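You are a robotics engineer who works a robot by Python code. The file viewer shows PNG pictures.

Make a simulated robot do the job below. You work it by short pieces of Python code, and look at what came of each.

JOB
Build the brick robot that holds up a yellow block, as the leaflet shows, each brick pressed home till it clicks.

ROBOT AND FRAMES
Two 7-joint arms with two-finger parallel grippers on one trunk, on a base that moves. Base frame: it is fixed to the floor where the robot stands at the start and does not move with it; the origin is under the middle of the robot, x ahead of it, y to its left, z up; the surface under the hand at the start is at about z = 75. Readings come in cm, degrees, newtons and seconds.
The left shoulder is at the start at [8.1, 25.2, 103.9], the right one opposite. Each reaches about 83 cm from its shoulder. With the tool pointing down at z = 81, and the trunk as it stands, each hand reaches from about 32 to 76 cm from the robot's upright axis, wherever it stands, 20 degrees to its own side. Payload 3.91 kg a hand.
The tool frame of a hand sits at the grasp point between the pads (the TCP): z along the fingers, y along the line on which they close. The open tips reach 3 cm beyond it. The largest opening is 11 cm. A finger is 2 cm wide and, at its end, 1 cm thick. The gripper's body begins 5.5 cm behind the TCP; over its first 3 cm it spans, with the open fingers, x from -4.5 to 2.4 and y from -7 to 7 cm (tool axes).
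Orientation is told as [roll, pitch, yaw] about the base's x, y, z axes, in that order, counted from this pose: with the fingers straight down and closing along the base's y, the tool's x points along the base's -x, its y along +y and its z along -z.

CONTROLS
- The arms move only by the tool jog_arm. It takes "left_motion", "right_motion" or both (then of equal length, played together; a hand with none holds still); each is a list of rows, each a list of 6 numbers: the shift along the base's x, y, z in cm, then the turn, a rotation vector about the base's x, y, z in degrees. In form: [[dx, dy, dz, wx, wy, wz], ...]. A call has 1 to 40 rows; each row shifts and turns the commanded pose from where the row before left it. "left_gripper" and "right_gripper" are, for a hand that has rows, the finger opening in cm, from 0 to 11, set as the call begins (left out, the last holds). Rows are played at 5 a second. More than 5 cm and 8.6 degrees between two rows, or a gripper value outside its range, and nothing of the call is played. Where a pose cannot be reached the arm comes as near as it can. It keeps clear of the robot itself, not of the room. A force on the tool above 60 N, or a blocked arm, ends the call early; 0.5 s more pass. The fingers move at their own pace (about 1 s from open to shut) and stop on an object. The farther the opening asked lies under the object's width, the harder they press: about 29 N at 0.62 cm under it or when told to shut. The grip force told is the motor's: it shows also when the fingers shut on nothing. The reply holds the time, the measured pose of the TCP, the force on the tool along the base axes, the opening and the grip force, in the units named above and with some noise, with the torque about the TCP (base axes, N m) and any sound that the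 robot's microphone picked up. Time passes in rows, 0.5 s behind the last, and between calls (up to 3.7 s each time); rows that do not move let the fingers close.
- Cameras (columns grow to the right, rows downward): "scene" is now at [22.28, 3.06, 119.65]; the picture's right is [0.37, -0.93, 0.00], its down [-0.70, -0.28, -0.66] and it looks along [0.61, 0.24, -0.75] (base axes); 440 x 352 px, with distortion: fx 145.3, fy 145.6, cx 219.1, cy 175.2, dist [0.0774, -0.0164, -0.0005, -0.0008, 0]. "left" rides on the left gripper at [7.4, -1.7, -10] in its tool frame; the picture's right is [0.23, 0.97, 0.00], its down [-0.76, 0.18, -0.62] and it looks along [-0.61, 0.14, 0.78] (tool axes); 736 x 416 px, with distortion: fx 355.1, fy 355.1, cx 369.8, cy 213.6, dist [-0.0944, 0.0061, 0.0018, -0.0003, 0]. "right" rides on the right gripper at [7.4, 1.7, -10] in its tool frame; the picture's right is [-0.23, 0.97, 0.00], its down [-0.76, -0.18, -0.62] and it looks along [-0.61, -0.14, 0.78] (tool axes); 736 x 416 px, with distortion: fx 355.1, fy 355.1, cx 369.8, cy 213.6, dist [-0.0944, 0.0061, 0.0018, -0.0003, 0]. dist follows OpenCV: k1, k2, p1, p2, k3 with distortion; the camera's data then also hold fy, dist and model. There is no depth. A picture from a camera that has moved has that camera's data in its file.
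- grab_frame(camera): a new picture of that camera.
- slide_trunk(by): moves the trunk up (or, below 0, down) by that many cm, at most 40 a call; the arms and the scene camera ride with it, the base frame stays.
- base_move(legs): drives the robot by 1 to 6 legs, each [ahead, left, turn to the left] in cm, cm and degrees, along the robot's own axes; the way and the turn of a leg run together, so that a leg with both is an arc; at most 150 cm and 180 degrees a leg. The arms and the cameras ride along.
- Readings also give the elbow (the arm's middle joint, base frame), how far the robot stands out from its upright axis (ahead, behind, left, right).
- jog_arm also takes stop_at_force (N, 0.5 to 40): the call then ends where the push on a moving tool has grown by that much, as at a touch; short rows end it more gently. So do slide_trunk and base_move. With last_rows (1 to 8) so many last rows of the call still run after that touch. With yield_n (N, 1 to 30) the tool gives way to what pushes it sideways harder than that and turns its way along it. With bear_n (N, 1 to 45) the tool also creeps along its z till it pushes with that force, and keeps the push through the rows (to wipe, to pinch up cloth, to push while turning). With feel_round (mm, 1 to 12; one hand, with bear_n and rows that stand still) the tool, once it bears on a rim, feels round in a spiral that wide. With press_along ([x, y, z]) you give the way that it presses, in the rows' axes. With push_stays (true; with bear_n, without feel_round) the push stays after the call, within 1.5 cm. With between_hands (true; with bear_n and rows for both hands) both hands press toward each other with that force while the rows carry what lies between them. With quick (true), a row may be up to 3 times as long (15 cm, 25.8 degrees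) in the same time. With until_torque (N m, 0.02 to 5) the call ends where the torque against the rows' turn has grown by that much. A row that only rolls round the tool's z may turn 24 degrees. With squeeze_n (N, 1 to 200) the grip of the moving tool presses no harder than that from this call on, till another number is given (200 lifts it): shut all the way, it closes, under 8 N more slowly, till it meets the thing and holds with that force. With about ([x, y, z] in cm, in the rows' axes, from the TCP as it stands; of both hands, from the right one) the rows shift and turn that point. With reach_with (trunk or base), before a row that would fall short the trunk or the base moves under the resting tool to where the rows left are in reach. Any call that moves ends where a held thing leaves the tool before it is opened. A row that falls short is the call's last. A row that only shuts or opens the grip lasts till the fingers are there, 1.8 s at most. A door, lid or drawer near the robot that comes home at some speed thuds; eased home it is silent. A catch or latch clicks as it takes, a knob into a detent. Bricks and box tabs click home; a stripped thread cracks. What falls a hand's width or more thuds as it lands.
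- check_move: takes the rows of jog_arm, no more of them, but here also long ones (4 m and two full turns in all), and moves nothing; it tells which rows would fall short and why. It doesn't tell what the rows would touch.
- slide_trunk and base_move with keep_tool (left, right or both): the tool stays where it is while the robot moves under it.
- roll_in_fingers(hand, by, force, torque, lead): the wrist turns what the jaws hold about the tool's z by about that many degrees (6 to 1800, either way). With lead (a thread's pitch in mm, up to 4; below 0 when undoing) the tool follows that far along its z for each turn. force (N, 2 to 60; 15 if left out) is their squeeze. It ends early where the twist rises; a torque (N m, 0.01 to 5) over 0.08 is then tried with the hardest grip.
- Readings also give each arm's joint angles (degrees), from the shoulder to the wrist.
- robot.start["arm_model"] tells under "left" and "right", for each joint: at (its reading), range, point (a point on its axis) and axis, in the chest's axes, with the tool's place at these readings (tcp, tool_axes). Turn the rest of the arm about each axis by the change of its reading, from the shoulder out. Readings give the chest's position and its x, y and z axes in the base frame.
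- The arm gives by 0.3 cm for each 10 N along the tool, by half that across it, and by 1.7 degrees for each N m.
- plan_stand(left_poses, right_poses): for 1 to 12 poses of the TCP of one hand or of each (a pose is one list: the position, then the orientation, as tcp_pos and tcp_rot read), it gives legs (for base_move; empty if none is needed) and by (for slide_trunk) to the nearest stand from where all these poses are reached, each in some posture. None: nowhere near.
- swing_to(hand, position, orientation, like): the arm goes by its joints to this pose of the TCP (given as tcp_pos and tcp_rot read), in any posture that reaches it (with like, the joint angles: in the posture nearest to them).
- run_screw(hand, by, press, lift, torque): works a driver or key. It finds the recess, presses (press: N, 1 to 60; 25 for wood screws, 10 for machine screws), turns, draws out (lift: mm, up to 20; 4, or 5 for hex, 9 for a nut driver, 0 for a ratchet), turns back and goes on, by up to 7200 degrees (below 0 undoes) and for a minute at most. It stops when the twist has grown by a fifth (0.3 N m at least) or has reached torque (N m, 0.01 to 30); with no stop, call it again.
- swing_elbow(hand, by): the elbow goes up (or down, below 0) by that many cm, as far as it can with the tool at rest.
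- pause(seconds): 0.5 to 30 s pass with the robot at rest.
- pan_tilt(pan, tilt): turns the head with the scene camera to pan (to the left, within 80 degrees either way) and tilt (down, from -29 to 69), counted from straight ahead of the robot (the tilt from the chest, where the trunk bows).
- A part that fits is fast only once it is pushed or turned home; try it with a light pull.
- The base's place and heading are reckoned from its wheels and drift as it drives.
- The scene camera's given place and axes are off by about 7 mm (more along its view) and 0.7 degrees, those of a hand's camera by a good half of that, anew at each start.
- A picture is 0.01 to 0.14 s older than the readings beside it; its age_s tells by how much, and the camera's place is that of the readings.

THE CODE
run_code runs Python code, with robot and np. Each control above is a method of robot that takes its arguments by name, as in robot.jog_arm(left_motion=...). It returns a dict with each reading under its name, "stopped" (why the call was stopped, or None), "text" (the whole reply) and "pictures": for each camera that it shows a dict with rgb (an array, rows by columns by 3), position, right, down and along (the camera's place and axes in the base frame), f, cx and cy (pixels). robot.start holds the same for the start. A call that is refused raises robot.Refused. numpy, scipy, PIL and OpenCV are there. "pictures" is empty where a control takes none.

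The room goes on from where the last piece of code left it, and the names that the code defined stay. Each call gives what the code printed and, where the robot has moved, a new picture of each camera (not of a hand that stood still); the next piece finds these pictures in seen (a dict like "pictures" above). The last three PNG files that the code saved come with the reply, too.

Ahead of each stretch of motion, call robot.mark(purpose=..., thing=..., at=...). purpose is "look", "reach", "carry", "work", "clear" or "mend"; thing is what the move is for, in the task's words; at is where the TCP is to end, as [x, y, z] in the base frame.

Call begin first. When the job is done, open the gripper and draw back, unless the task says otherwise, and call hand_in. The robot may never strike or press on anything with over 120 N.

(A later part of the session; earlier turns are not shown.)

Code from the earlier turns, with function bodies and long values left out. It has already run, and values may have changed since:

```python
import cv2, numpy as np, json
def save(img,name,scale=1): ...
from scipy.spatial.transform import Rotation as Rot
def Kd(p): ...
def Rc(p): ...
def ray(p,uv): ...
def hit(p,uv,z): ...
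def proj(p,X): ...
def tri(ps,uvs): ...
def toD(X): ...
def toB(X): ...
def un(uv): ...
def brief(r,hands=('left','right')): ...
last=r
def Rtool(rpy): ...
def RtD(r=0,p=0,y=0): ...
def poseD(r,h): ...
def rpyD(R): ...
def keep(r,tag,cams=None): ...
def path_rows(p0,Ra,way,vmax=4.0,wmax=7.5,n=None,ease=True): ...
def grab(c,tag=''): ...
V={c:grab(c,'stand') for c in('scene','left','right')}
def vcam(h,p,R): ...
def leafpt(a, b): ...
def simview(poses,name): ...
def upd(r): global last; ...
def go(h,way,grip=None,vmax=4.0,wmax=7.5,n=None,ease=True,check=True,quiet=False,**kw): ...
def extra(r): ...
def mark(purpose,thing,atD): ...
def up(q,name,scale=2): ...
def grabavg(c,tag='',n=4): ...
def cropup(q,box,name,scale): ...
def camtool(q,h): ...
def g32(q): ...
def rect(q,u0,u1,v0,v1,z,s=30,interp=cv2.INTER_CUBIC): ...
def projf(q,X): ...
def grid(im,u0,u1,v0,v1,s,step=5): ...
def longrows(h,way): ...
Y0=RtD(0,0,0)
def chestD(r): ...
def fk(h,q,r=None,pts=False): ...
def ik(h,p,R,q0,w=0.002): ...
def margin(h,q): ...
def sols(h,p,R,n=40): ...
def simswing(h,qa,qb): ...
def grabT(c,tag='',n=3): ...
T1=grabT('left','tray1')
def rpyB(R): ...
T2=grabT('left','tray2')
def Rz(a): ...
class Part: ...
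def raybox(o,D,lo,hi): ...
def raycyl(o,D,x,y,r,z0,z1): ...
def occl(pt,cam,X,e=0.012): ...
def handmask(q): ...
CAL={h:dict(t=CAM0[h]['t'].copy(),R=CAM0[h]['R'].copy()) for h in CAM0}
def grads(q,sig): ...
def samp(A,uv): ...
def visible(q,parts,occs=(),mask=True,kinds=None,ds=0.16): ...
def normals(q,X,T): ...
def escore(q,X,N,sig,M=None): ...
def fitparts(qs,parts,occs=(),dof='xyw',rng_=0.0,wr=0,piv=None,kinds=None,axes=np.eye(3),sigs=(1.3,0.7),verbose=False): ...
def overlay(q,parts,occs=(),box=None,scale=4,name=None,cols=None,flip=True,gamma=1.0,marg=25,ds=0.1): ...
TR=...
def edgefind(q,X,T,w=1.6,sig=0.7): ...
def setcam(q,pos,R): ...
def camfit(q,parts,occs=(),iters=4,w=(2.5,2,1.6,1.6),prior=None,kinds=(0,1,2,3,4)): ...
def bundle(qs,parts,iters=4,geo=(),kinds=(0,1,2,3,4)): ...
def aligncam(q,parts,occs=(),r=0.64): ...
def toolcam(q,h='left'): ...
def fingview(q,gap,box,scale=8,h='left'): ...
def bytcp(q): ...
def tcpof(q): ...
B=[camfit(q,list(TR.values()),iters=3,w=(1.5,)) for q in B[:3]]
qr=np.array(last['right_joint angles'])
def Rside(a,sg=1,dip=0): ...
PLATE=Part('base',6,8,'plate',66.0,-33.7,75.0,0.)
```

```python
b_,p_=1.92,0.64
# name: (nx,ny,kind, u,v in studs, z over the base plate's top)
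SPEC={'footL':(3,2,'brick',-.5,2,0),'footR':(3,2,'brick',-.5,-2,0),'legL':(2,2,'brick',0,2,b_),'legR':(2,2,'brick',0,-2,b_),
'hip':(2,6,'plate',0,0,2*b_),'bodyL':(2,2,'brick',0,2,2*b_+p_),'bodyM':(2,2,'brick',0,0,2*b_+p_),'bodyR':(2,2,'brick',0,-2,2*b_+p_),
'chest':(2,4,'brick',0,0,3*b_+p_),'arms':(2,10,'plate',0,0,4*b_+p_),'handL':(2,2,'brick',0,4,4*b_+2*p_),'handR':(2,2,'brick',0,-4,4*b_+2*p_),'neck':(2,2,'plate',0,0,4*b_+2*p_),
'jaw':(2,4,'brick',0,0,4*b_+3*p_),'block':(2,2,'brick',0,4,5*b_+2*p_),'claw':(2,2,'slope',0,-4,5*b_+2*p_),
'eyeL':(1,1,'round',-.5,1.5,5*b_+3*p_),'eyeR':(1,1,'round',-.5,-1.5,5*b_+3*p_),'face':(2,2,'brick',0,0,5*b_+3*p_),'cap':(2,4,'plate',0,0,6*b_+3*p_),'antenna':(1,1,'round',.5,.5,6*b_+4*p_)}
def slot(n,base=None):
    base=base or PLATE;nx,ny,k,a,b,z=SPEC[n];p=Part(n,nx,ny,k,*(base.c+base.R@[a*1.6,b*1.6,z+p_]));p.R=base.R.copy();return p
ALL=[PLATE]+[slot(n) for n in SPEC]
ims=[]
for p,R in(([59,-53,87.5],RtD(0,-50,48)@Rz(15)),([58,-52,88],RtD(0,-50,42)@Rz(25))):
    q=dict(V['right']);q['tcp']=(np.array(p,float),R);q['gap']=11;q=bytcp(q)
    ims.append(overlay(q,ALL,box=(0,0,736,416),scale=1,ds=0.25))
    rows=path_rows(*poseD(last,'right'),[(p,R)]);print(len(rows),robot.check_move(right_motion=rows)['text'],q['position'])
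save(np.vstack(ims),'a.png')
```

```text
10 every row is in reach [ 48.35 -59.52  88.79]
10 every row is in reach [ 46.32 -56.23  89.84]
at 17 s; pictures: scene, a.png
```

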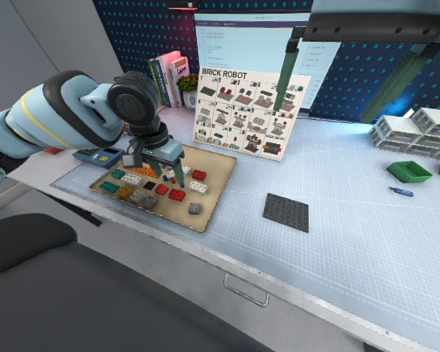

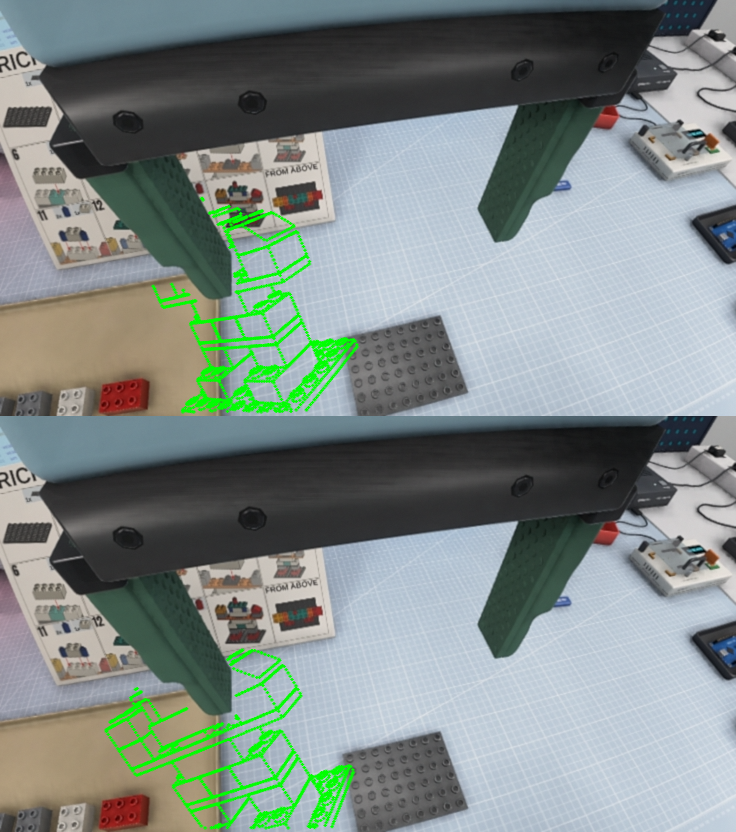

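```python
def aim(h,cam,tgt,px,roll):
    cam=np.array(cam,float);d=np.array(tgt)-cam;d/=np.linalg.norm(d)
    qq=toolcam(V[h],h);a=ray(qq,[px])[0]   # tool frame
    upT=CAL[h]['R'][:,1]; upT=upT-a*(upT@a);upT/=np.linalg.norm(upT)
    upW=np.array([0,0,1.]);upW=upW-d*(upW@d);upW/=np.linalg.norm(upW);upW=Rot.from_rotvec(d*np.radians(roll)).apply(upW)
    R=np.stack([d,upW,np.cross(d,upW)],1)@np.stack([a,upT,np.cross(a,upT)],1).T
    return cam-R@CAL[h]['t'],R
ims=[]
for cam,roll in(([48.5,-59,88.5],0),([48.5,-59,88.5],-20),([48.5,-59,88.5],-40)):
    p,R=aim('right',cam,[65.9,-33.8,82],(372,125),roll)
    q=dict(V['right']);q['tcp']=(p,R);q['gap']=11;q=bytcp(q)
    ims.append(overlay(q,ALL,box=(0,0,736,300),scale=1,ds=0.25))
    rows=path_rows(*poseD(last,'right'),[(p,R)]);print(p,rpyD(R),'wrist',p-19*R[:,2],len(rows),robot.check_move(right_motion=rows)['text'])
save(np.vstack(ims),'a.png')
```

```text
[ 55.67 -48.69  88.65] [-17.12 -51.47  76.53] wrist [ 46.92 -61.2   99.96] 14 right hand would fall short: row 13, 14 (row 13: joint 4, 7 at its end (1 is at the shoulder); short by 1.3 cm and 4.0 degrees; another posture of the arm reaches the last pose; with reach_with the robot looks for a place from which the rows are in reach)
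[ 54.87 -48.18  88.5 ] [-41.13 -40.9   98.25] wrist [ 43.85 -59.25  99.31] 16 right hand would fall short: row 11, 12, 13, 14, 15, 16 (row 11: joint 4 at its end (1 is at the shoulder); short by 0.9 cm and 3.0 degrees; the last pose is in reach with the trunk moved by 10.0 cm; with reach_with the robot looks for a place from which the rows are in reach)
[ 54.13 -47.79  88.04] [-56.41 -25.99 110.97] wrist [ 41.   -57.75  97.49] 18 right hand would fall short: row 12, 13, 14, 15, 16, 17, 18 (row 12: joint 4 at its end (1 is at the shoulder); short by 1.9 cm and 7.0 degrees; the last pose is in reach with the trunk moved by 10.0 cm; with reach_with the robot looks for a place from which the rows are in reach)
at 17 s; pictures: scene, a.png
```

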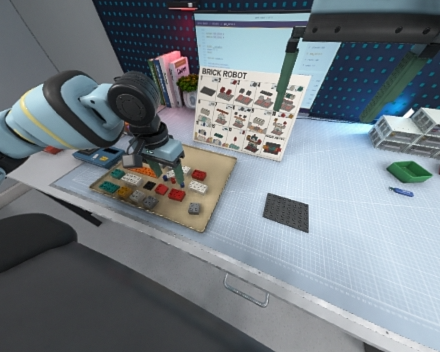

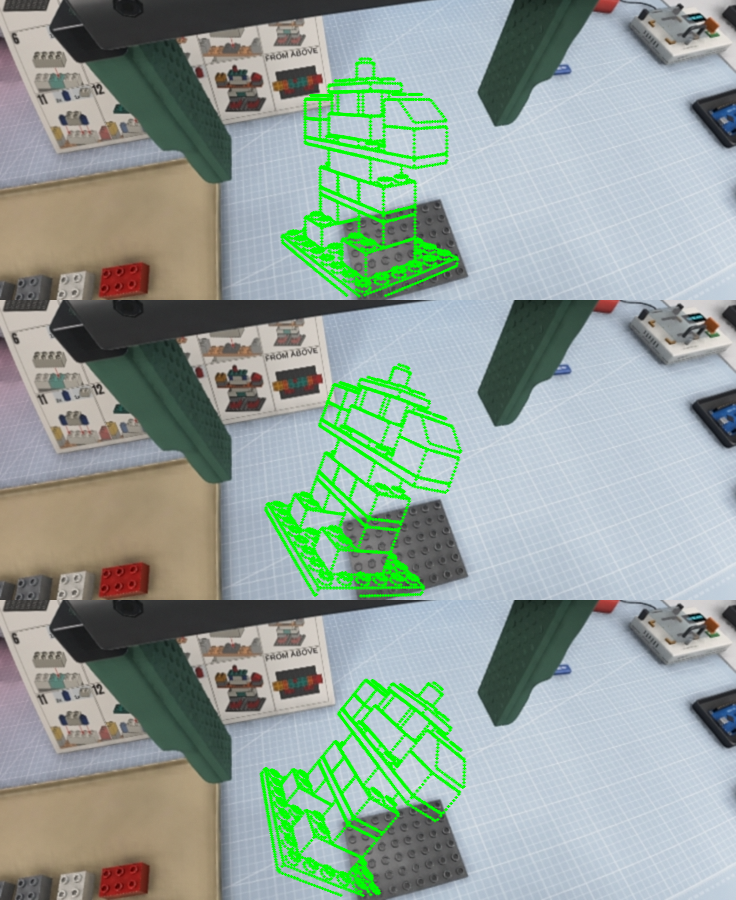

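```python
for cam,roll in(([49,-60,88.5],12),([49,-60.5,88],22),([49,-61,88],32)):
    p,R=aim('right',cam,[65.9,-33.8,82],(372,125),roll)
    rows=path_rows(*poseD(last,'right'),[(p,R)]);print(p,rpyD(R),'wrist',p-19*R[:,2],'tips',p+3*R[:,2]+6.5*R[:,1],p+3*R[:,2]-6.5*R[:,1],len(rows),robot.check_move(right_motion=rows)['text'])
```

```text
[ 56.31 -49.79  88.63] [  1.85 -54.21  60.68] wrist [ 49.3  -63.52  99.73] tips [ 51.67 -44.59  87.  ] [ 63.17 -50.66  86.75] 13 right hand would fall short: row 11, 12, 13 (row 11: joint 7 at its end (1 is at the shoulder); short by 0.5 cm and 1.0 degrees; another posture of the arm reaches the last pose; with reach_with the robot looks for a place from which the rows are in reach)
[ 56.59 -50.5   88.21] [ 18.81 -54.48  45.4 ] wrist [ 50.67 -65.23  98.65] tips [ 51.95 -45.07  87.77] [ 63.1  -51.28  85.34] 13 right hand would fall short: row 11, 12, 13 (row 11: joint 7 at its end (1 is at the shoulder); short by 1.0 cm and 3.0 degrees; another posture of the arm reaches the last pose; with reach_with the robot looks for a place from which the rows are in reach)
[ 56.85 -51.2   88.02] [ 34.28 -51.33  31.65] wrist [ 52.03 -66.74  97.83] tips [ 52.36 -45.67  88.75] [ 62.86 -51.82  84.18] 12 right hand would fall short: row 10, 11, 12 (row 10: joint 7 at its end (1 is at the shoulder); short by 0.6 cm and 2.0 degrees; another posture of the arm reaches the last pose; with reach_with the robot looks for a place from which the rows are in reach)
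at 17 s; pictures: scene
```

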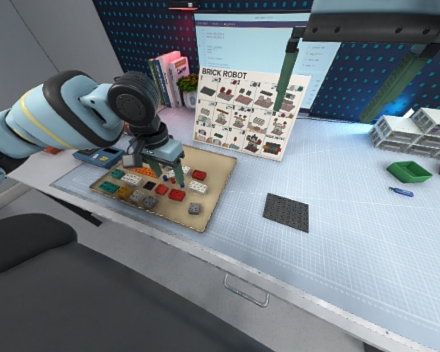

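```python
for px in(392,405,420):
    PK=aim('right',[49,-60.5,88.3],[65.9,-33.8,82],(px,122),14)
    rowsR=path_rows(*poseD(last,'right'),[([62,-42,101],Rot.from_rotvec(Rot.from_matrix(PK[1]@Y0.T).as_rotvec()*0.45).as_matrix()@Y0),PK])
    t=robot.check_move(right_motion=rowsR)['text'];print(px,PK[0],len(rowsR),t)
    if 'every row' in t: break
# red brick as the hand sees it
q=bytcp(T2);pB=TR['redB'].copy();print(fitparts(q,[pB],[],'xyw'),pB.c,pB.yaw,TR['redB'].c)
```

```text
392 [ 56.87 -50.72  88.44] 13 right hand would fall short: row 11, 12, 13 (row 11: joint 7 at its end (1 is at the shoulder); short by 1.1 cm and 3.0 degrees; another posture of the arm reaches the last pose; with reach_with the robot looks for a place from which the rows are in reach)
405 [ 57.21 -51.    88.32] 13 right hand would fall short: row 11, 12, 13 (row 11: joint 7 at its end (1 is at the shoulder); short by 0.5 cm and 1.0 degrees; another posture of the arm reaches the last pose; with reach_with the robot looks for a place from which the rows are in reach)
420 [ 57.59 -51.34  88.18] 12 right hand would fall short: row 11, 12 (row 11: joint 7 at its end (1 is at the shoulder); short by 1.6 cm and 4.0 degrees; another posture of the arm reaches the last pose; with reach_with the robot looks for a place from which the rows are in reach)
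(np.float64(7.530102769147849), 379) [57.26  1.02 75.17] 3.7891736499378323 [57.29  1.09 75.17]
at 17 s; pictures: scene
```

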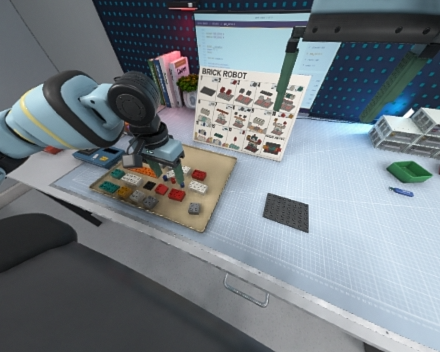

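```python
PK=aim('right',[49,-60.5,88.3],[65.9,-33.8,82],(385,122),20)
np.set_printoptions(precision=1)
SS=sorted(sols('right',PK[0],PK[1],50),key=lambda q:(q[5]>0,q[0]))
for q in SS: print('  ',q,'m',margin('right',q).min().round(),'elbow',fk('right',q,pts=True)[2][3],'dq',np.abs(q-qr).max().round())
np.set_printoptions(precision=2)
```

```text
[-57.5  92.8  82.4 132.8 113.5 -33.1 -25.7] m 9.0 elbow [ 27.  -84.9 102.9] dq 201.0
   [-28.3  93.5  52.3 132.8 115.4 -31.4 -27.1] m 11.0 elbow [ 27.2 -84.8 103.9] dq 189.0
   [   9.6  136.4   -9.2  132.8 -123.1  -26.  -138.3] m 11.0 elbow [ 34.9 -75.1 123.9] dq 139.0
   [  11.2  128.2   -6.   132.8 -140.2  -19.4 -123.1] m 11.0 elbow [ 33.  -78.1 121. ] dq 133.0
   [  11.2  128.2   -6.   132.8 -140.2  -19.4 -123.1] m 11.0 elbow [ 33.  -78.1 121. ] dq 133.0
   [ 11.7 107.7   4.7 132.8 143.3 -18.6 -51.5] m 11.0 elbow [ 29.1 -83.4 111.8] dq 217.0
   [ 12.  109.1   3.6 132.7 147.7 -17.8 -55.5] m 11.0 elbow [ 29.3 -83.1 112.6] dq 221.0
   [  12.2  121.2   -3.   132.8 -164.   -15.8 -101. ] m 0.0 elbow [ 31.5 -80.3 118.2] dq 132.0
   [ 37.8  65.3  -0.2 132.8  97.2 -58.5 -16. ] m 11.0 elbow [ 26.4 -82.   89.7] dq 172.0
   [ 38.2  70.6  -3.4 132.8  99.8 -52.9 -17. ] m 11.0 elbow [ 26.3 -83.1  92.5] dq 173.0
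   [ 38.5  55.8   4.3 132.8  93.2 -68.6 -15. ] m 11.0 elbow [ 26.9 -79.4  85.2] dq 182.0
   [ 44.9  28.   15.2 132.8  82.5 -98.8 -16.1] m 11.0 elbow [ 30.8 -68.1  75.5] dq 212.0
   [  45.8   24.9   16.5  132.8   81.2 -102.2  -16.6] m 11.0 elbow [ 31.4 -66.5  74.8] dq 215.0
   [  46.    24.5   16.7  132.8   81.  -102.7  -16.7] m 11.0 elbow [ 31.5 -66.3  74.7] dq 216.0
   [  47.7   19.5   18.8  132.8   78.8 -108.2  -17.7] m 7.0 elbow [ 32.6 -63.7  73.9] dq 221.0
   [  48.8   16.6   20.1  132.8   77.4 -111.4  -18.4] m 4.0 elbow [ 33.2 -62.2  73.6] dq 225.0
   [  50.1   13.3   21.6  132.8   75.7 -115.   -19.3] m 0.0 elbow [ 34.  -60.5  73.3] dq 228.0
   [ 95.9  87.  -70.3 132.8 112.2 -34.4 -24.6] m 11.0 elbow [ 26.9 -84.9 102.2] dq 186.0
   [ 155.6  -23.   131.6  132.8  -80.3 -104.6 -154.7] m 0.0 elbow [ 50.2 -40.7 118.3] dq 218.0
   [-66.   92.8  91.1 132.8 -66.9  33.5 154.7] m 0.0 elbow [ 27.  -84.9 102.7] dq 261.0
   [-66.   92.8  91.1 132.8 -66.9  33.5 154.7] m 0.0 elbow [ 27.  -84.9 102.7] dq 261.0
   [-43.7  93.   68.3 132.8 -65.8  32.4 153.8] m 11.0 elbow [ 27.1 -84.9 103.3] dq 260.0
   [-18.1  94.1  41.7 132.8 -63.6  30.5 152.1] m 11.0 elbow [ 27.3 -84.8 104.4] dq 259.0
   [ -9.3  95.1  32.3 132.8 -62.2  29.4 150.9] m 11.0 elbow [ 27.4 -84.8 105. ] dq 257.0
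   [  3.2  98.1  18.2 132.8 -57.5  26.3 147.1] m 11.0 elbow [ 27.8 -84.6 106.8] dq 254.0
   [  8.8 102.   10.4 132.8 -50.5  22.8 141. ] m 11.0 elbow [ 28.3 -84.2 108.9] dq 248.0
   [  9.4 102.7   9.5 132.8 -49.   22.2 139.7] m 11.0 elbow [ 28.4 -84.1 109.3] dq 246.0
   [  9.6 136.7  -9.2 132.8  57.4  26.2  41.3] m 10.0 elbow [ 34.9 -74.9 124. ] dq 148.0
   [ 12.1 109.5   3.3 132.8 -31.1  17.5 123.4] m 11.0 elbow [ 29.4 -83.1 112.8] dq 230.0
   [ 12.4 111.2   2.1 132.8 -25.2  16.7 117.9] m 11.0 elbow [ 29.7 -82.7 113.6] dq 224.0
   [ 12.4 118.7  -1.9 132.8   5.4  15.2  89. ] m 11.0 elbow [ 31.  -81.  117.1] dq 196.0
   [ 99.6  87.1 -74.  132.8 -67.7  34.2 155.2] m 11.0 elbow [ 26.9 -84.9 102.3] dq 262.0
   [110.6  87.2 -85.4 132.8 -67.1  33.6 154.8] m 11.0 elbow [ 27.  -84.9 102.6] dq 261.0
   [160.3 -18.7 136.6 132.8  97.2  98.   24.3] m 4.0 elbow [ 49.5 -43.  120.8] dq 210.0
   [161.8 -17.2 138.2 132.8  96.4  95.8  24.1] m 6.0 elbow [ 49.2 -43.8 121.6] dq 211.0
   [164.2 -14.5 140.6 132.8  95.1  92.1  23.7] m 6.0 elbow [ 48.8 -45.2 122.8] dq 214.0
   [170.   -6.7 146.9 132.8  91.5  81.8  23.1] m 0.0 elbow [ 47.2 -49.4 125.6] dq 220.0
   [170.   -6.7 146.9 132.8  91.5  81.8  23.1] m 0.0 elbow [ 47.2 -49.4 125.6] dq 220.0
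   [170.   -6.7 146.9 132.8  91.5  81.8  23.1] m 0.0 elbow [ 47.2 -49.4 125.6] dq 220.0
   [170.   -6.7 146.9 132.8  91.5  81.8  23.1] m 0.0 elbow [ 47.2 -49.4 125.6] dq 220.0
   [170.   -6.7 146.9 132.8  91.5  81.8  23.1] m 0.0 elbow [ 47.2 -49.4 125.6] dq 220.0
at 17 s; pictures: none, as the robot has not moved
```

```python
for q0 in([96,87,-70,133,112,-34,-25],[55,82,-25,133,107,-40,-21]):
    qP,e=ik('right',PK[0],PK[1],np.array(q0,float));print(qP,e);simswing('right',qr,qP)
```

```text
[ 95.84  87.03 -70.18 132.76 112.16 -34.43 -24.64] 1.2306014530089304e-05
0.0 [ 63.9  -28.98 109.52] rpy [-0.02 -0.03  0.19] elbow [ 53.31 -54.93 115.61] wrist [ 63.89 -28.98 128.53] cam [ 56.49 -27.3  119.52] dev 0.0
0.12 [ 59.82 -27.41 108.39] rpy [23.01 22.92 -3.14] elbow [ 53.45 -60.42 112.08] wrist [ 66.21 -35.21 124.5 ] cam [ 56.72 -29.59 120.36] dev 4.5
0.25 [ 57.05 -27.47 111.69] rpy [44.06 52.42 -2.75] elbow [ 52.32 -65.66 108.53] wrist [ 67.23 -41.2  120.01] cam [ 58.89 -33.3  122.66] dev 7.3
0.38 [ 58.21 -29.94 116.38] rpy [116.03  83.19  53.21] elbow [ 49.96 -70.52 105.29] wrist [ 66.92 -46.8  115.38] cam [ 63.78 -38.74 123.39] dev 9.0
0.5 [ 63.09 -34.54 118.38] rpy [-132.25   54.28  151.14] elbow [ 46.51 -74.86 102.66] wrist [ 65.37 -51.87 110.92] cam [ 69.52 -45.24 119.73] dev 10.5
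0.62 [ 68.7  -40.18 114.97] rpy [-116.2    15.42  152.19] elbow [ 42.19 -78.56 100.89] wrist [ 62.71 -56.3  106.88] cam [ 72.58 -51.52 111.21] dev 13.0
0.75 [ 70.98 -45.41 106.41] rpy [-99.67 -23.39 144.87] elbow [ 37.27 -81.5  100.17] wrist [ 59.16 -60.   103.49] cam [ 69.94 -56.38 100.39] dev 13.6
0.88 [ 67.02 -49.07  95.99] rpy [-62.56 -56.13 115.54] elbow [ 32.08 -83.62 100.59] wrist [ 54.94 -62.9  100.88] cam [ 61.2  -59.27  91.57] dev 9.4
1.0 [ 56.89 -50.73  88.36] rpy [ 15.42 -54.04  46.4 ] elbow [ 26.94 -84.86 102.17] wrist [ 50.33 -64.95  99.13] cam [ 49.  -60.5  88.3] dev 0.0
[ 53.41  83.79 -25.48 132.76 108.25 -38.93 -21.87] 0.00013781503315686504
0.0 [ 63.9  -28.98 109.52] rpy [-0.02 -0.03  0.19] elbow [ 53.31 -54.93 115.61] wrist [ 63.89 -28.98 128.53] cam [ 56.49 -27.3  119.52] dev 0.0
0.12 [ 59.69 -26.77 108.34] rpy [28.71 26.15 -0.08] elbow [ 54.1  -60.28 109.44] wrist [ 67.03 -35.92 123.29] cam [ 57.27 -30.08 120.2 ] dev 4.9
0.25 [ 57.71 -27.91 112.56] rpy [61.25 56.74 11.04] elbow [ 52.86 -65.43 103.47] wrist [ 68.4  -42.8  117.57] cam [ 60.42 -35.48 122.21] dev 7.0
0.38 [ 60.14 -32.82 117.39] rpy [159.22  72.19  93.56] elbow [ 49.76 -70.24  98.39] wrist [ 67.91 -49.29 111.96] cam [ 65.92 -43.07 121.77] dev 9.5
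0.5 [ 65.54 -39.8  118.43] rpy [-143.92   42.12  138.2 ] elbow [ 45.24 -74.56  94.82] wrist [ 65.75 -55.01 107.04] cam [ 71.16 -50.88 116.66] dev 14.1
0.62 [ 70.52 -46.27 114.03] rpy [-124.7     5.33  144.9 ] elbow [ 39.94 -78.28  93.15] wrist [ 62.35 -59.63 103.26] cam [ 72.92 -56.82 107.66] dev 17.5
0.75 [ 71.75 -50.29 105.42] rpy [-106.52  -31.23  141.88] elbow [ 34.59 -81.26  93.53] wrist [ 58.29 -62.89 100.8 ] cam [ 69.29 -59.92  97.75] dev 16.7
0.88 [ 67.21 -51.42  95.63] rpy [-64.67 -61.31 112.85] elbow [ 29.94 -83.43  95.85] wrist [ 54.15 -64.66  99.55] cam [ 60.53 -60.7   90.46] dev 10.7
1.0 [ 56.89 -50.73  88.36] rpy [ 15.42 -54.04  46.4 ] elbow [ 26.63 -84.71  99.71] wrist [ 50.33 -64.95  99.13] cam [ 49.  -60.5  88.3] dev 0.0
at 17 s; pictures: none, as the robot has not moved
```

```python
for px,roll in((470,0),(470,10),(490,0),(490,10),(490,20)):
    PK=aim('right',[49.5,-60.5,88.5],[65.9,-33.8,82],(px,116),roll)
    rowsR=path_rows(*poseD(last,'right'),[PK])
    t=robot.check_move(right_motion=rowsR)['text'];print(px,roll,PK[0],rpyD(PK[1]),len(rowsR),t[:120])
```

```text
470 0 [ 58.74 -52.    88.88] [-16.38 -52.8   63.38] 13 every row is in reach
470 10 [ 59.04 -52.34  88.26] [ -0.25 -52.37  48.5 ] 12 right hand would fall short: row 12 (row 12: joint 7 at its end (1 is at the shoulder); short by 0.8 cm and 2.0 degrees;
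490 0 [ 59.18 -52.51  88.83] [-16.08 -52.62  60.1 ] 12 every row is in reach
490 10 [ 59.45 -52.85  88.1 ] [ -0.17 -51.65  45.48] 11 every row is in reach
490 20 [ 59.6  -53.14  87.31] [ 14.21 -48.36  32.39] 10 every row is in reach
at 17 s; pictures: scene
```

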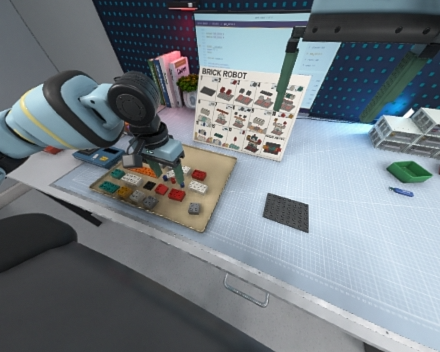

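```python
PK=aim('right',[49.5,-60.5,88.5],[65.9,-33.8,82],(490,116),0)
rowsR=path_rows(*poseD(last,'right'),[PK])
tgt=np.array([57.27,1.04,78.87]);Rg=RtD(0,0,3.8)
rowsL=path_rows(*poseD(last,'left'),[([57.27,1.04,83],Rg),(tgt,Rg)],n=len(rowsR))
print(robot.check_move(left_motion=rowsL,right_motion=rowsR)['text'])
mark('reach','red 2x3 brick',tgt)
r=upd(robot.jog_arm(left_motion=rowsL,right_motion=rowsR,left_gripper=6.0,right_gripper=0.5));brief(r);extra(r)
qa=grabT('left','pre');qR=grabT('right','park')
pB=TR['redB'].copy();q=bytcp(qa);print(fitparts(q,[pB],[],'xyzw'),pB.c,pB.yaw)
overlay(q,[pB],name='a.png',marg=50);up(qR,'b.png')
```

```text
every row is in reach
t=19.6 stopped=None
 left: D[57.2   1.11 80.59] rot[-2.1, -0.8, 25.5] F[-7.5, 5.5, 40.1] T[-1.23, -0.17, -0.18] gap 5.87 grip 0.1 q[101.4, 62.2, -71.4, 124.4, 81.1, -92.4, 63.5]
 right: D[ 58.92 -52.6   89.03] rot[-16.4, -52.5, 82.2] F[0.5, -0.7, 0.0] T[-0.02, 0.02, -0.03] gap 0.48 grip 0.1 q[110.2, 88.7, -84.1, 140.5, -114.5, 33.1, -169.3]
  >> left joints allow a turn about the tool's z of: [230.0, -110.0]
  >> right joints allow a turn about the tool's z of: [340.0, 0.0]
(np.float64(1.0797818786832496), 380) [57.18  1.07 75.76] -0.11127697897874016
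at 20 s; pictures: scene, right, left, a.png, b.png
```

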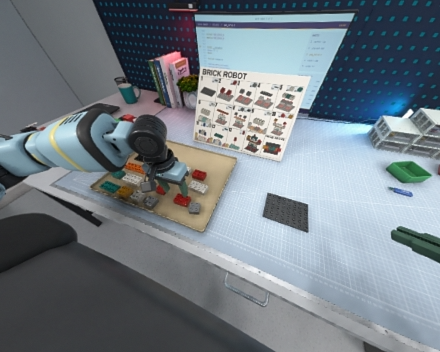

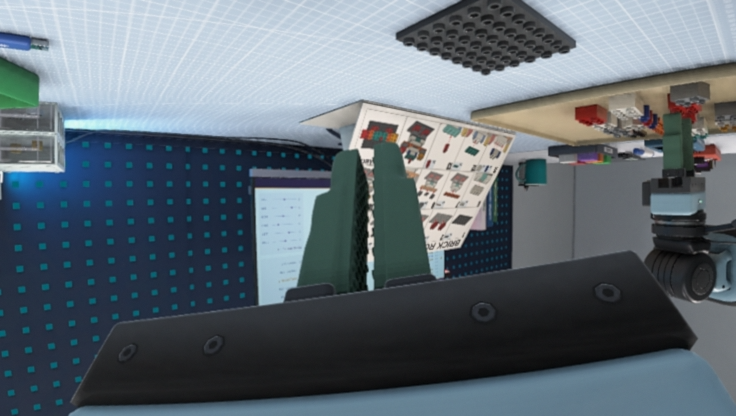

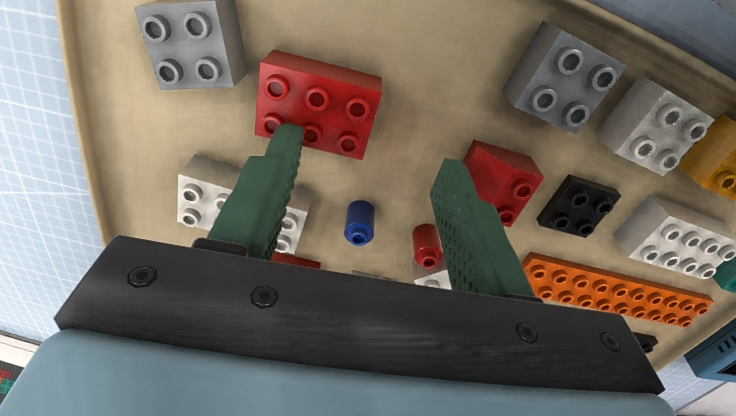

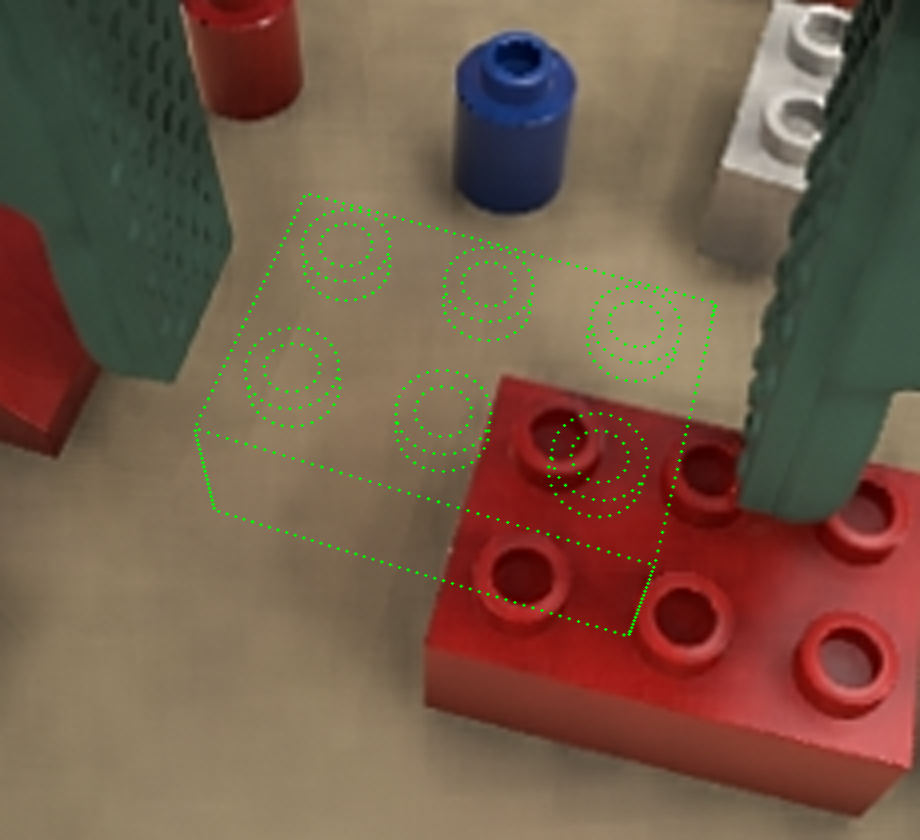

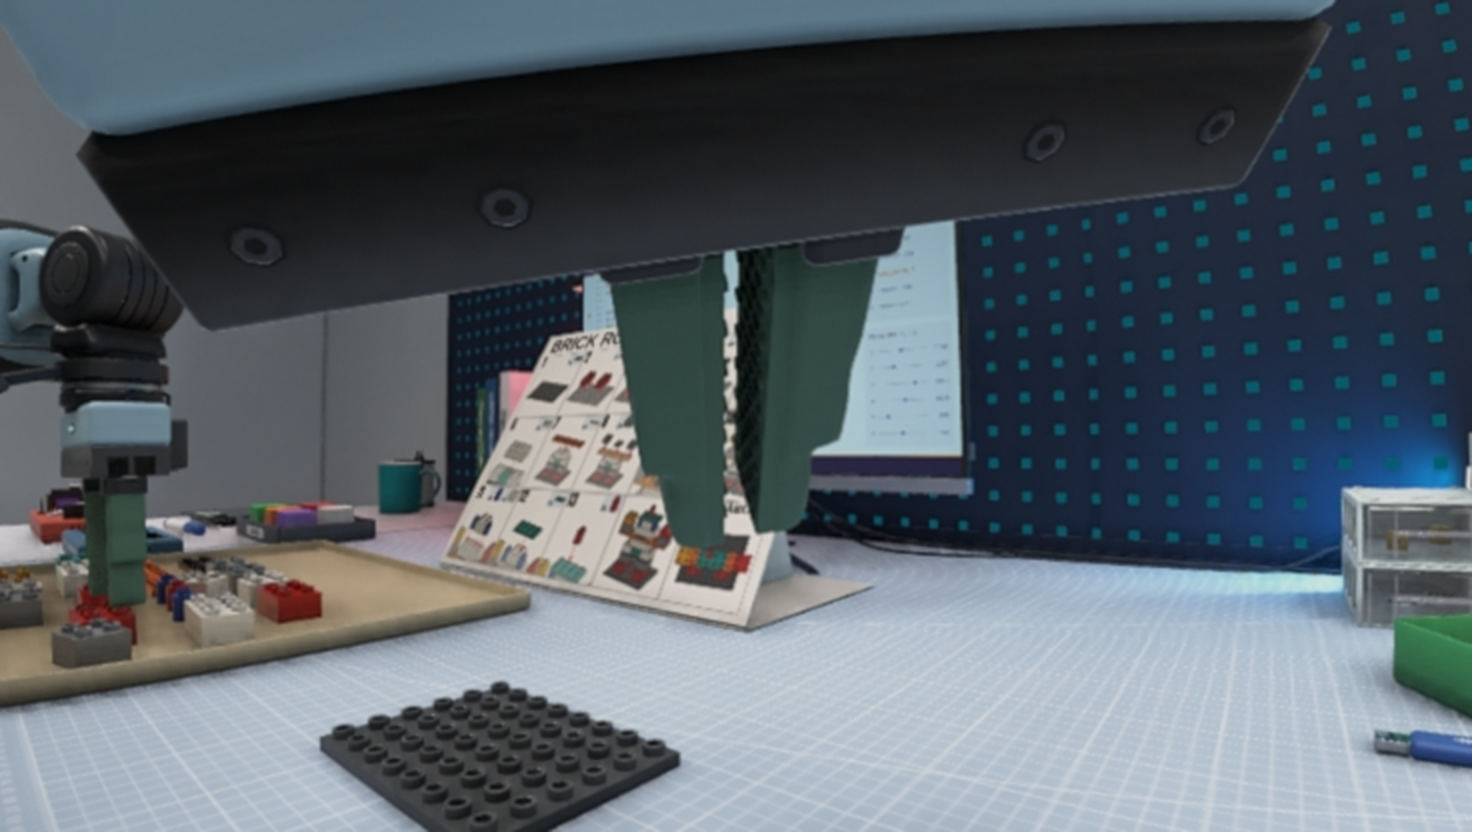

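```python
print(last['text'])
others=[p for n,p in TR.items() if n!='redB']
q=camfit(bytcp(qa),others,w=(4,3,2,1.5));print(tcpof(q)[0],rpyD(tcpof(q)[1]),q['rms'])
pB=TR['redB'].copy();pB.c[:2]=hit(q,[(314,117)],77.4)[0][:2];print(pB.c)
print(fitparts(q,[pB],[],'xyw',rng_=0.5,wr=9),pB.c,pB.yaw)
overlay(q,others+[pB],box=(100,0,736,340),scale=2.5,name='a.png');
```

```text
time: 19.6
left_tcp_pos: [52.62, 22.46, 80.59]
left_tcp_rot: [-2.1, -0.8, 25.5]
left_ft_force: [-7.5, 5.5, 40.1]
left_torque: [-1.23, -0.17, -0.18]
left_finger_gap: 5.87
left_grip_force: 0.1
left_joint angles: [101.4, 62.2, -71.4, 124.4, 81.1, -92.4, 63.5]
left_elbow: [26.16, 39.58, 97.45]
right_tcp_pos: [74.34, -26.7, 89.03]
right_tcp_rot: [-16.4, -52.5, 82.2]
right_ft_force: [0.5, -0.7, 0.0]
right_torque: [-0.02, 0.02, -0.03]
right_finger_gap: 0.48
right_grip_force: 0.1
right_joint angles: [110.2, 88.7, -84.1, 140.5, -114.5, 33.1, -169.3]
right_elbow: [56.29, -68.98, 102.81]
left joints allow a turn about the tool's z of: [230.0, -110.0]
right joints allow a turn about the tool's z of: [340.0, 0.0]
trunk travel left (down, up): [-29.5, 21.9]
robot x, y, heading: [23.14, -18.94, 22.3]
stands out: [48.0, 31.8, 60.4, 65.2]
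chest position: [28.86, -16.95, 104.55]
chest axes: [[0.7702, 0.3141, -0.5551], [-0.3774, 0.9261, 0.0004], [0.5142, 0.2092, 0.8318]]
head pan, tilt: [21.5, 48.8]
[57.2   1.09 80.64] [-1.81 -0.71  3.6 ] 0.4456613011285322
[56.06 -1.65 75.17]
(np.float64(8.056814103802084), 338) [56.09 -1.68 75.17] 2.237857555387992
at 20 s; pictures: a.png
```

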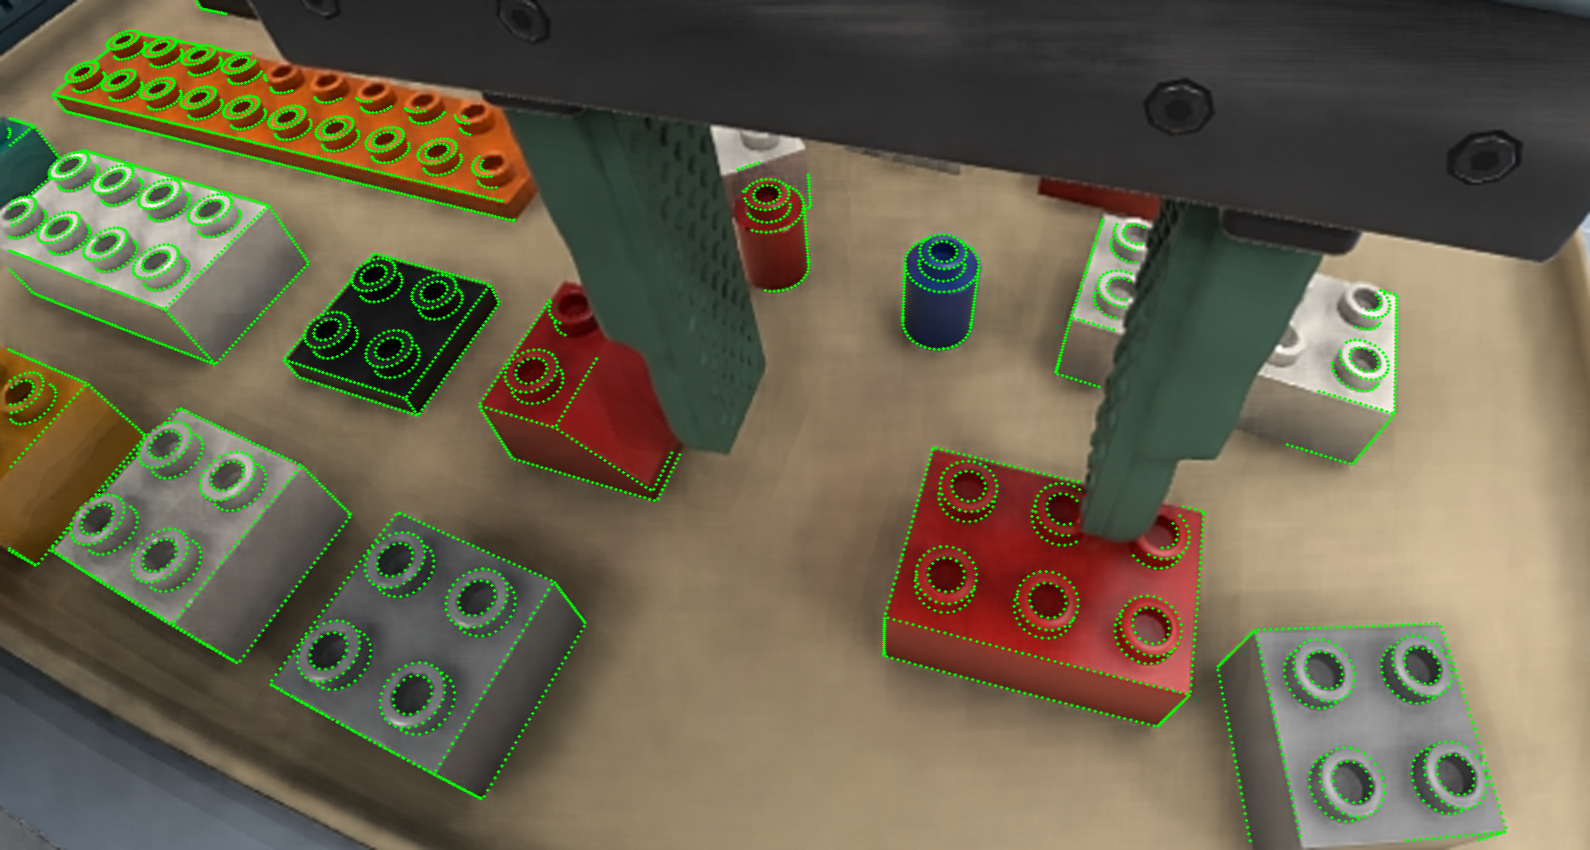

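```python
save(np.ascontiguousarray(qR['rgb'][60:200,640:736][::-1,::-1]),'b.png',8)
TR['redB']=pB
CMD={'left':(tgt.copy(),Rg.copy()),'right':(PK[0].copy(),PK[1].copy())}
def go(h,way,grip=None,vmax=4.0,wmax=7.5,n=None,ease=True,check=True,quiet=False,hold=0,**kw):
    p0,Ra=CMD[h]
    rows=path_rows(p0,Ra,way,vmax,wmax,n,ease)+[[0.]*6]*hold
    if check:
        t=robot.check_move(**{h+'_motion':rows})['text']
        if 'every row is in reach' not in t:
            print('CHECK:',t); raise RuntimeError('not in reach')
    a={h+'_motion':rows}
    if grip is not None: a[h+'_gripper']=grip
    r=upd(robot.jog_arm(**a,**kw))
    Re=Ra
    for w in way: Re=Re if w[1] is None else w[1]
    CMD[h]=(np.array(way[-1][0],float),Re)
    if r['stopped']: CMD[h]=poseD(r,h)
    if not quiet:
        p,R=poseD(r,h);print(f"t={r['time']} {h} at {p} rpy {rpyD(R)} err {p-CMD[h][0]} F(D){toD(r[h+'_ft_force'])[0]} T(D){toD(r[h+'_torque'])[0]} gap {r[h+'_finger_gap']} grip {r[h+'_grip_force']} stop={r['stopped']}")
    extra(r)
    return r
def extra(r):
    known=('time','left_','right_','trunk travel','robot x','stands out','chest','head pan','left joints allow','right joints allow')
    for l in r['text'].split('\n'):
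        if not l.startswith(known): print('  >>',l)
Rg=RtD(0,0,pB.yaw);hv=np.array([pB.c[0],pB.c[1],82.0])
mark('mend','red 2x3 brick',hv)
go('left',[([57.27,1.04,81.8],Rg),(hv,Rg)],vmax=1.6)
qa=grabT('left','hover');q=bytcp(qa)
print(fitparts(q,[pB],[],'xyw',rng_=0.3),pB.c,pB.yaw)
q2=camfit(q,list(TR.values()));print(tcpof(q2)[0],rpyD(tcpof(q2)[1]))
overlay(q,[pB],name='a.png',marg=50);
```

```text
t=21.0 left at [56.26 -1.72 82.05] rpy [ 0.1 -0.4  2.4] err [ 0.17 -0.04  0.05] F(D)[-0.02 -0.32 -0.7 ] T(D)[0.02 0.01 0.02] gap 5.98 grip 0.0 stop=None
(np.float64(7.433968649231357), 380) [56.17 -1.76 75.17] 1.9062030620391037
[56.15 -1.73 82.11] [ 0.42 -0.3   2.56]
at 21 s; pictures: scene, left, b.png, a.png
```

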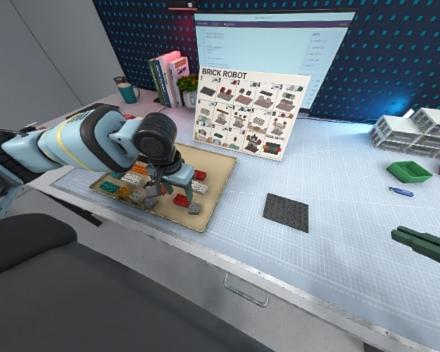

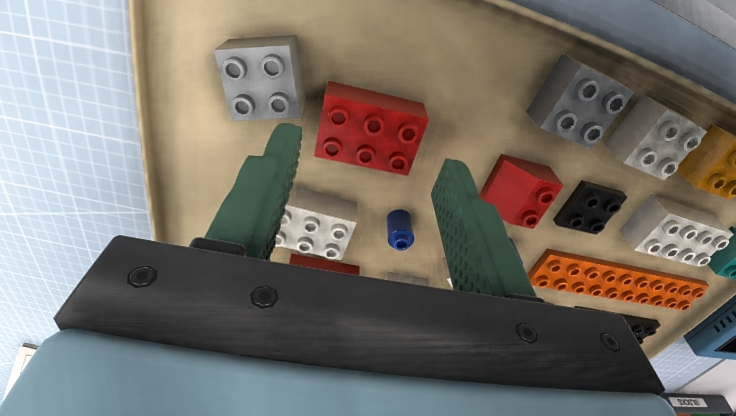

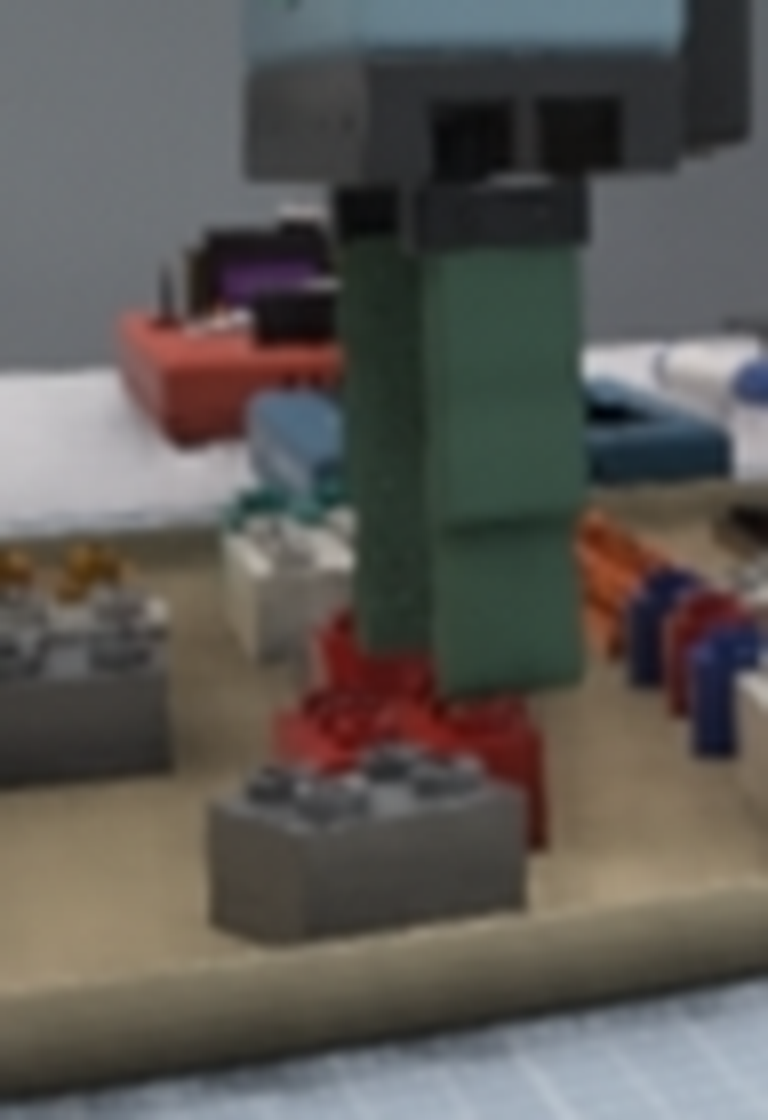

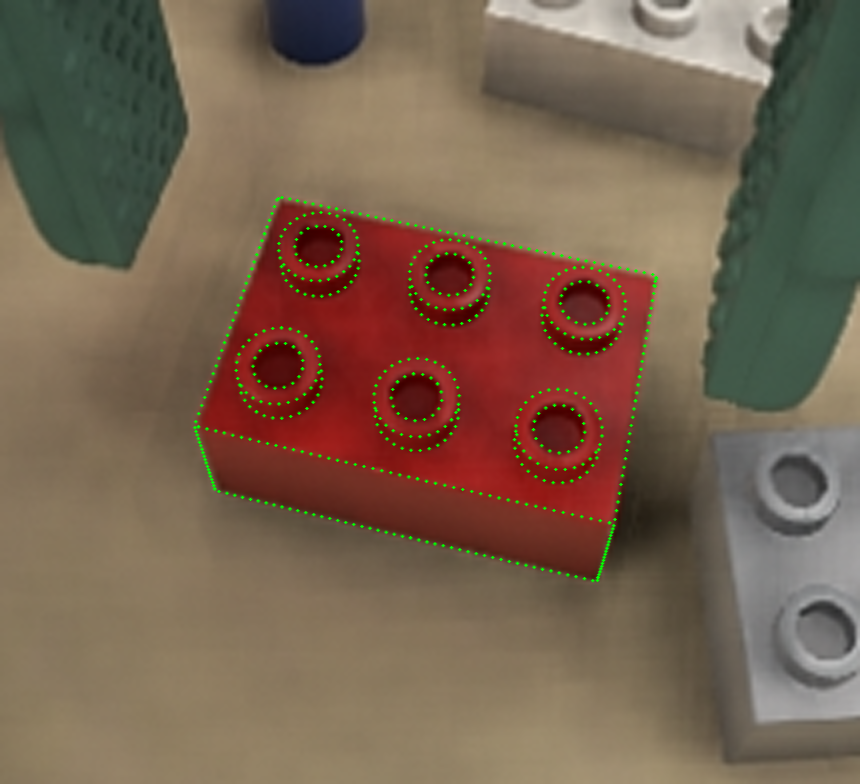

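```python
Rg=RtD(0,0,pB.yaw-90);hv=np.array([pB.c[0]-0.03,pB.c[1]+0.03,81.6])
mark('reach','red 2x3 brick',hv)
go('left',[(hv,Rg)],grip=4.4)
qb=grabT('left','hover');q=bytcp(qb)
pp=pB.copy();print(fitparts(q,[pp],[],'xyw',rng_=0.4),pp.c,pp.yaw)
q2=camfit(q,list(TR.values()),w=(4,3,2,1.5));print(tcpof(q2)[0],rpyD(tcpof(q2)[1]),q2['rms'],q2['nfit'])
overlay(q2,list(TR.values()),box=(100,0,736,340),scale=2.5,name='a.png');
```

```text
t=24.3 left at [56.04 -1.69 81.58] rpy [  0.   -0.5 -88. ] err [-0.1   0.04 -0.02] F(D)[ 0.22 -0.52  0.8 ] T(D)[-0.03  0.    0.  ] gap 4.35 grip 0.0 stop=None
(np.float64(7.743975984177273), 408) [55.97 -1.88 75.17] 1.6782219929897988
[56.18 -1.53 81.63] [  0.11  -0.56 -87.83] 0.5806242619691573 1305
at 24 s; pictures: scene, left, a.png
```

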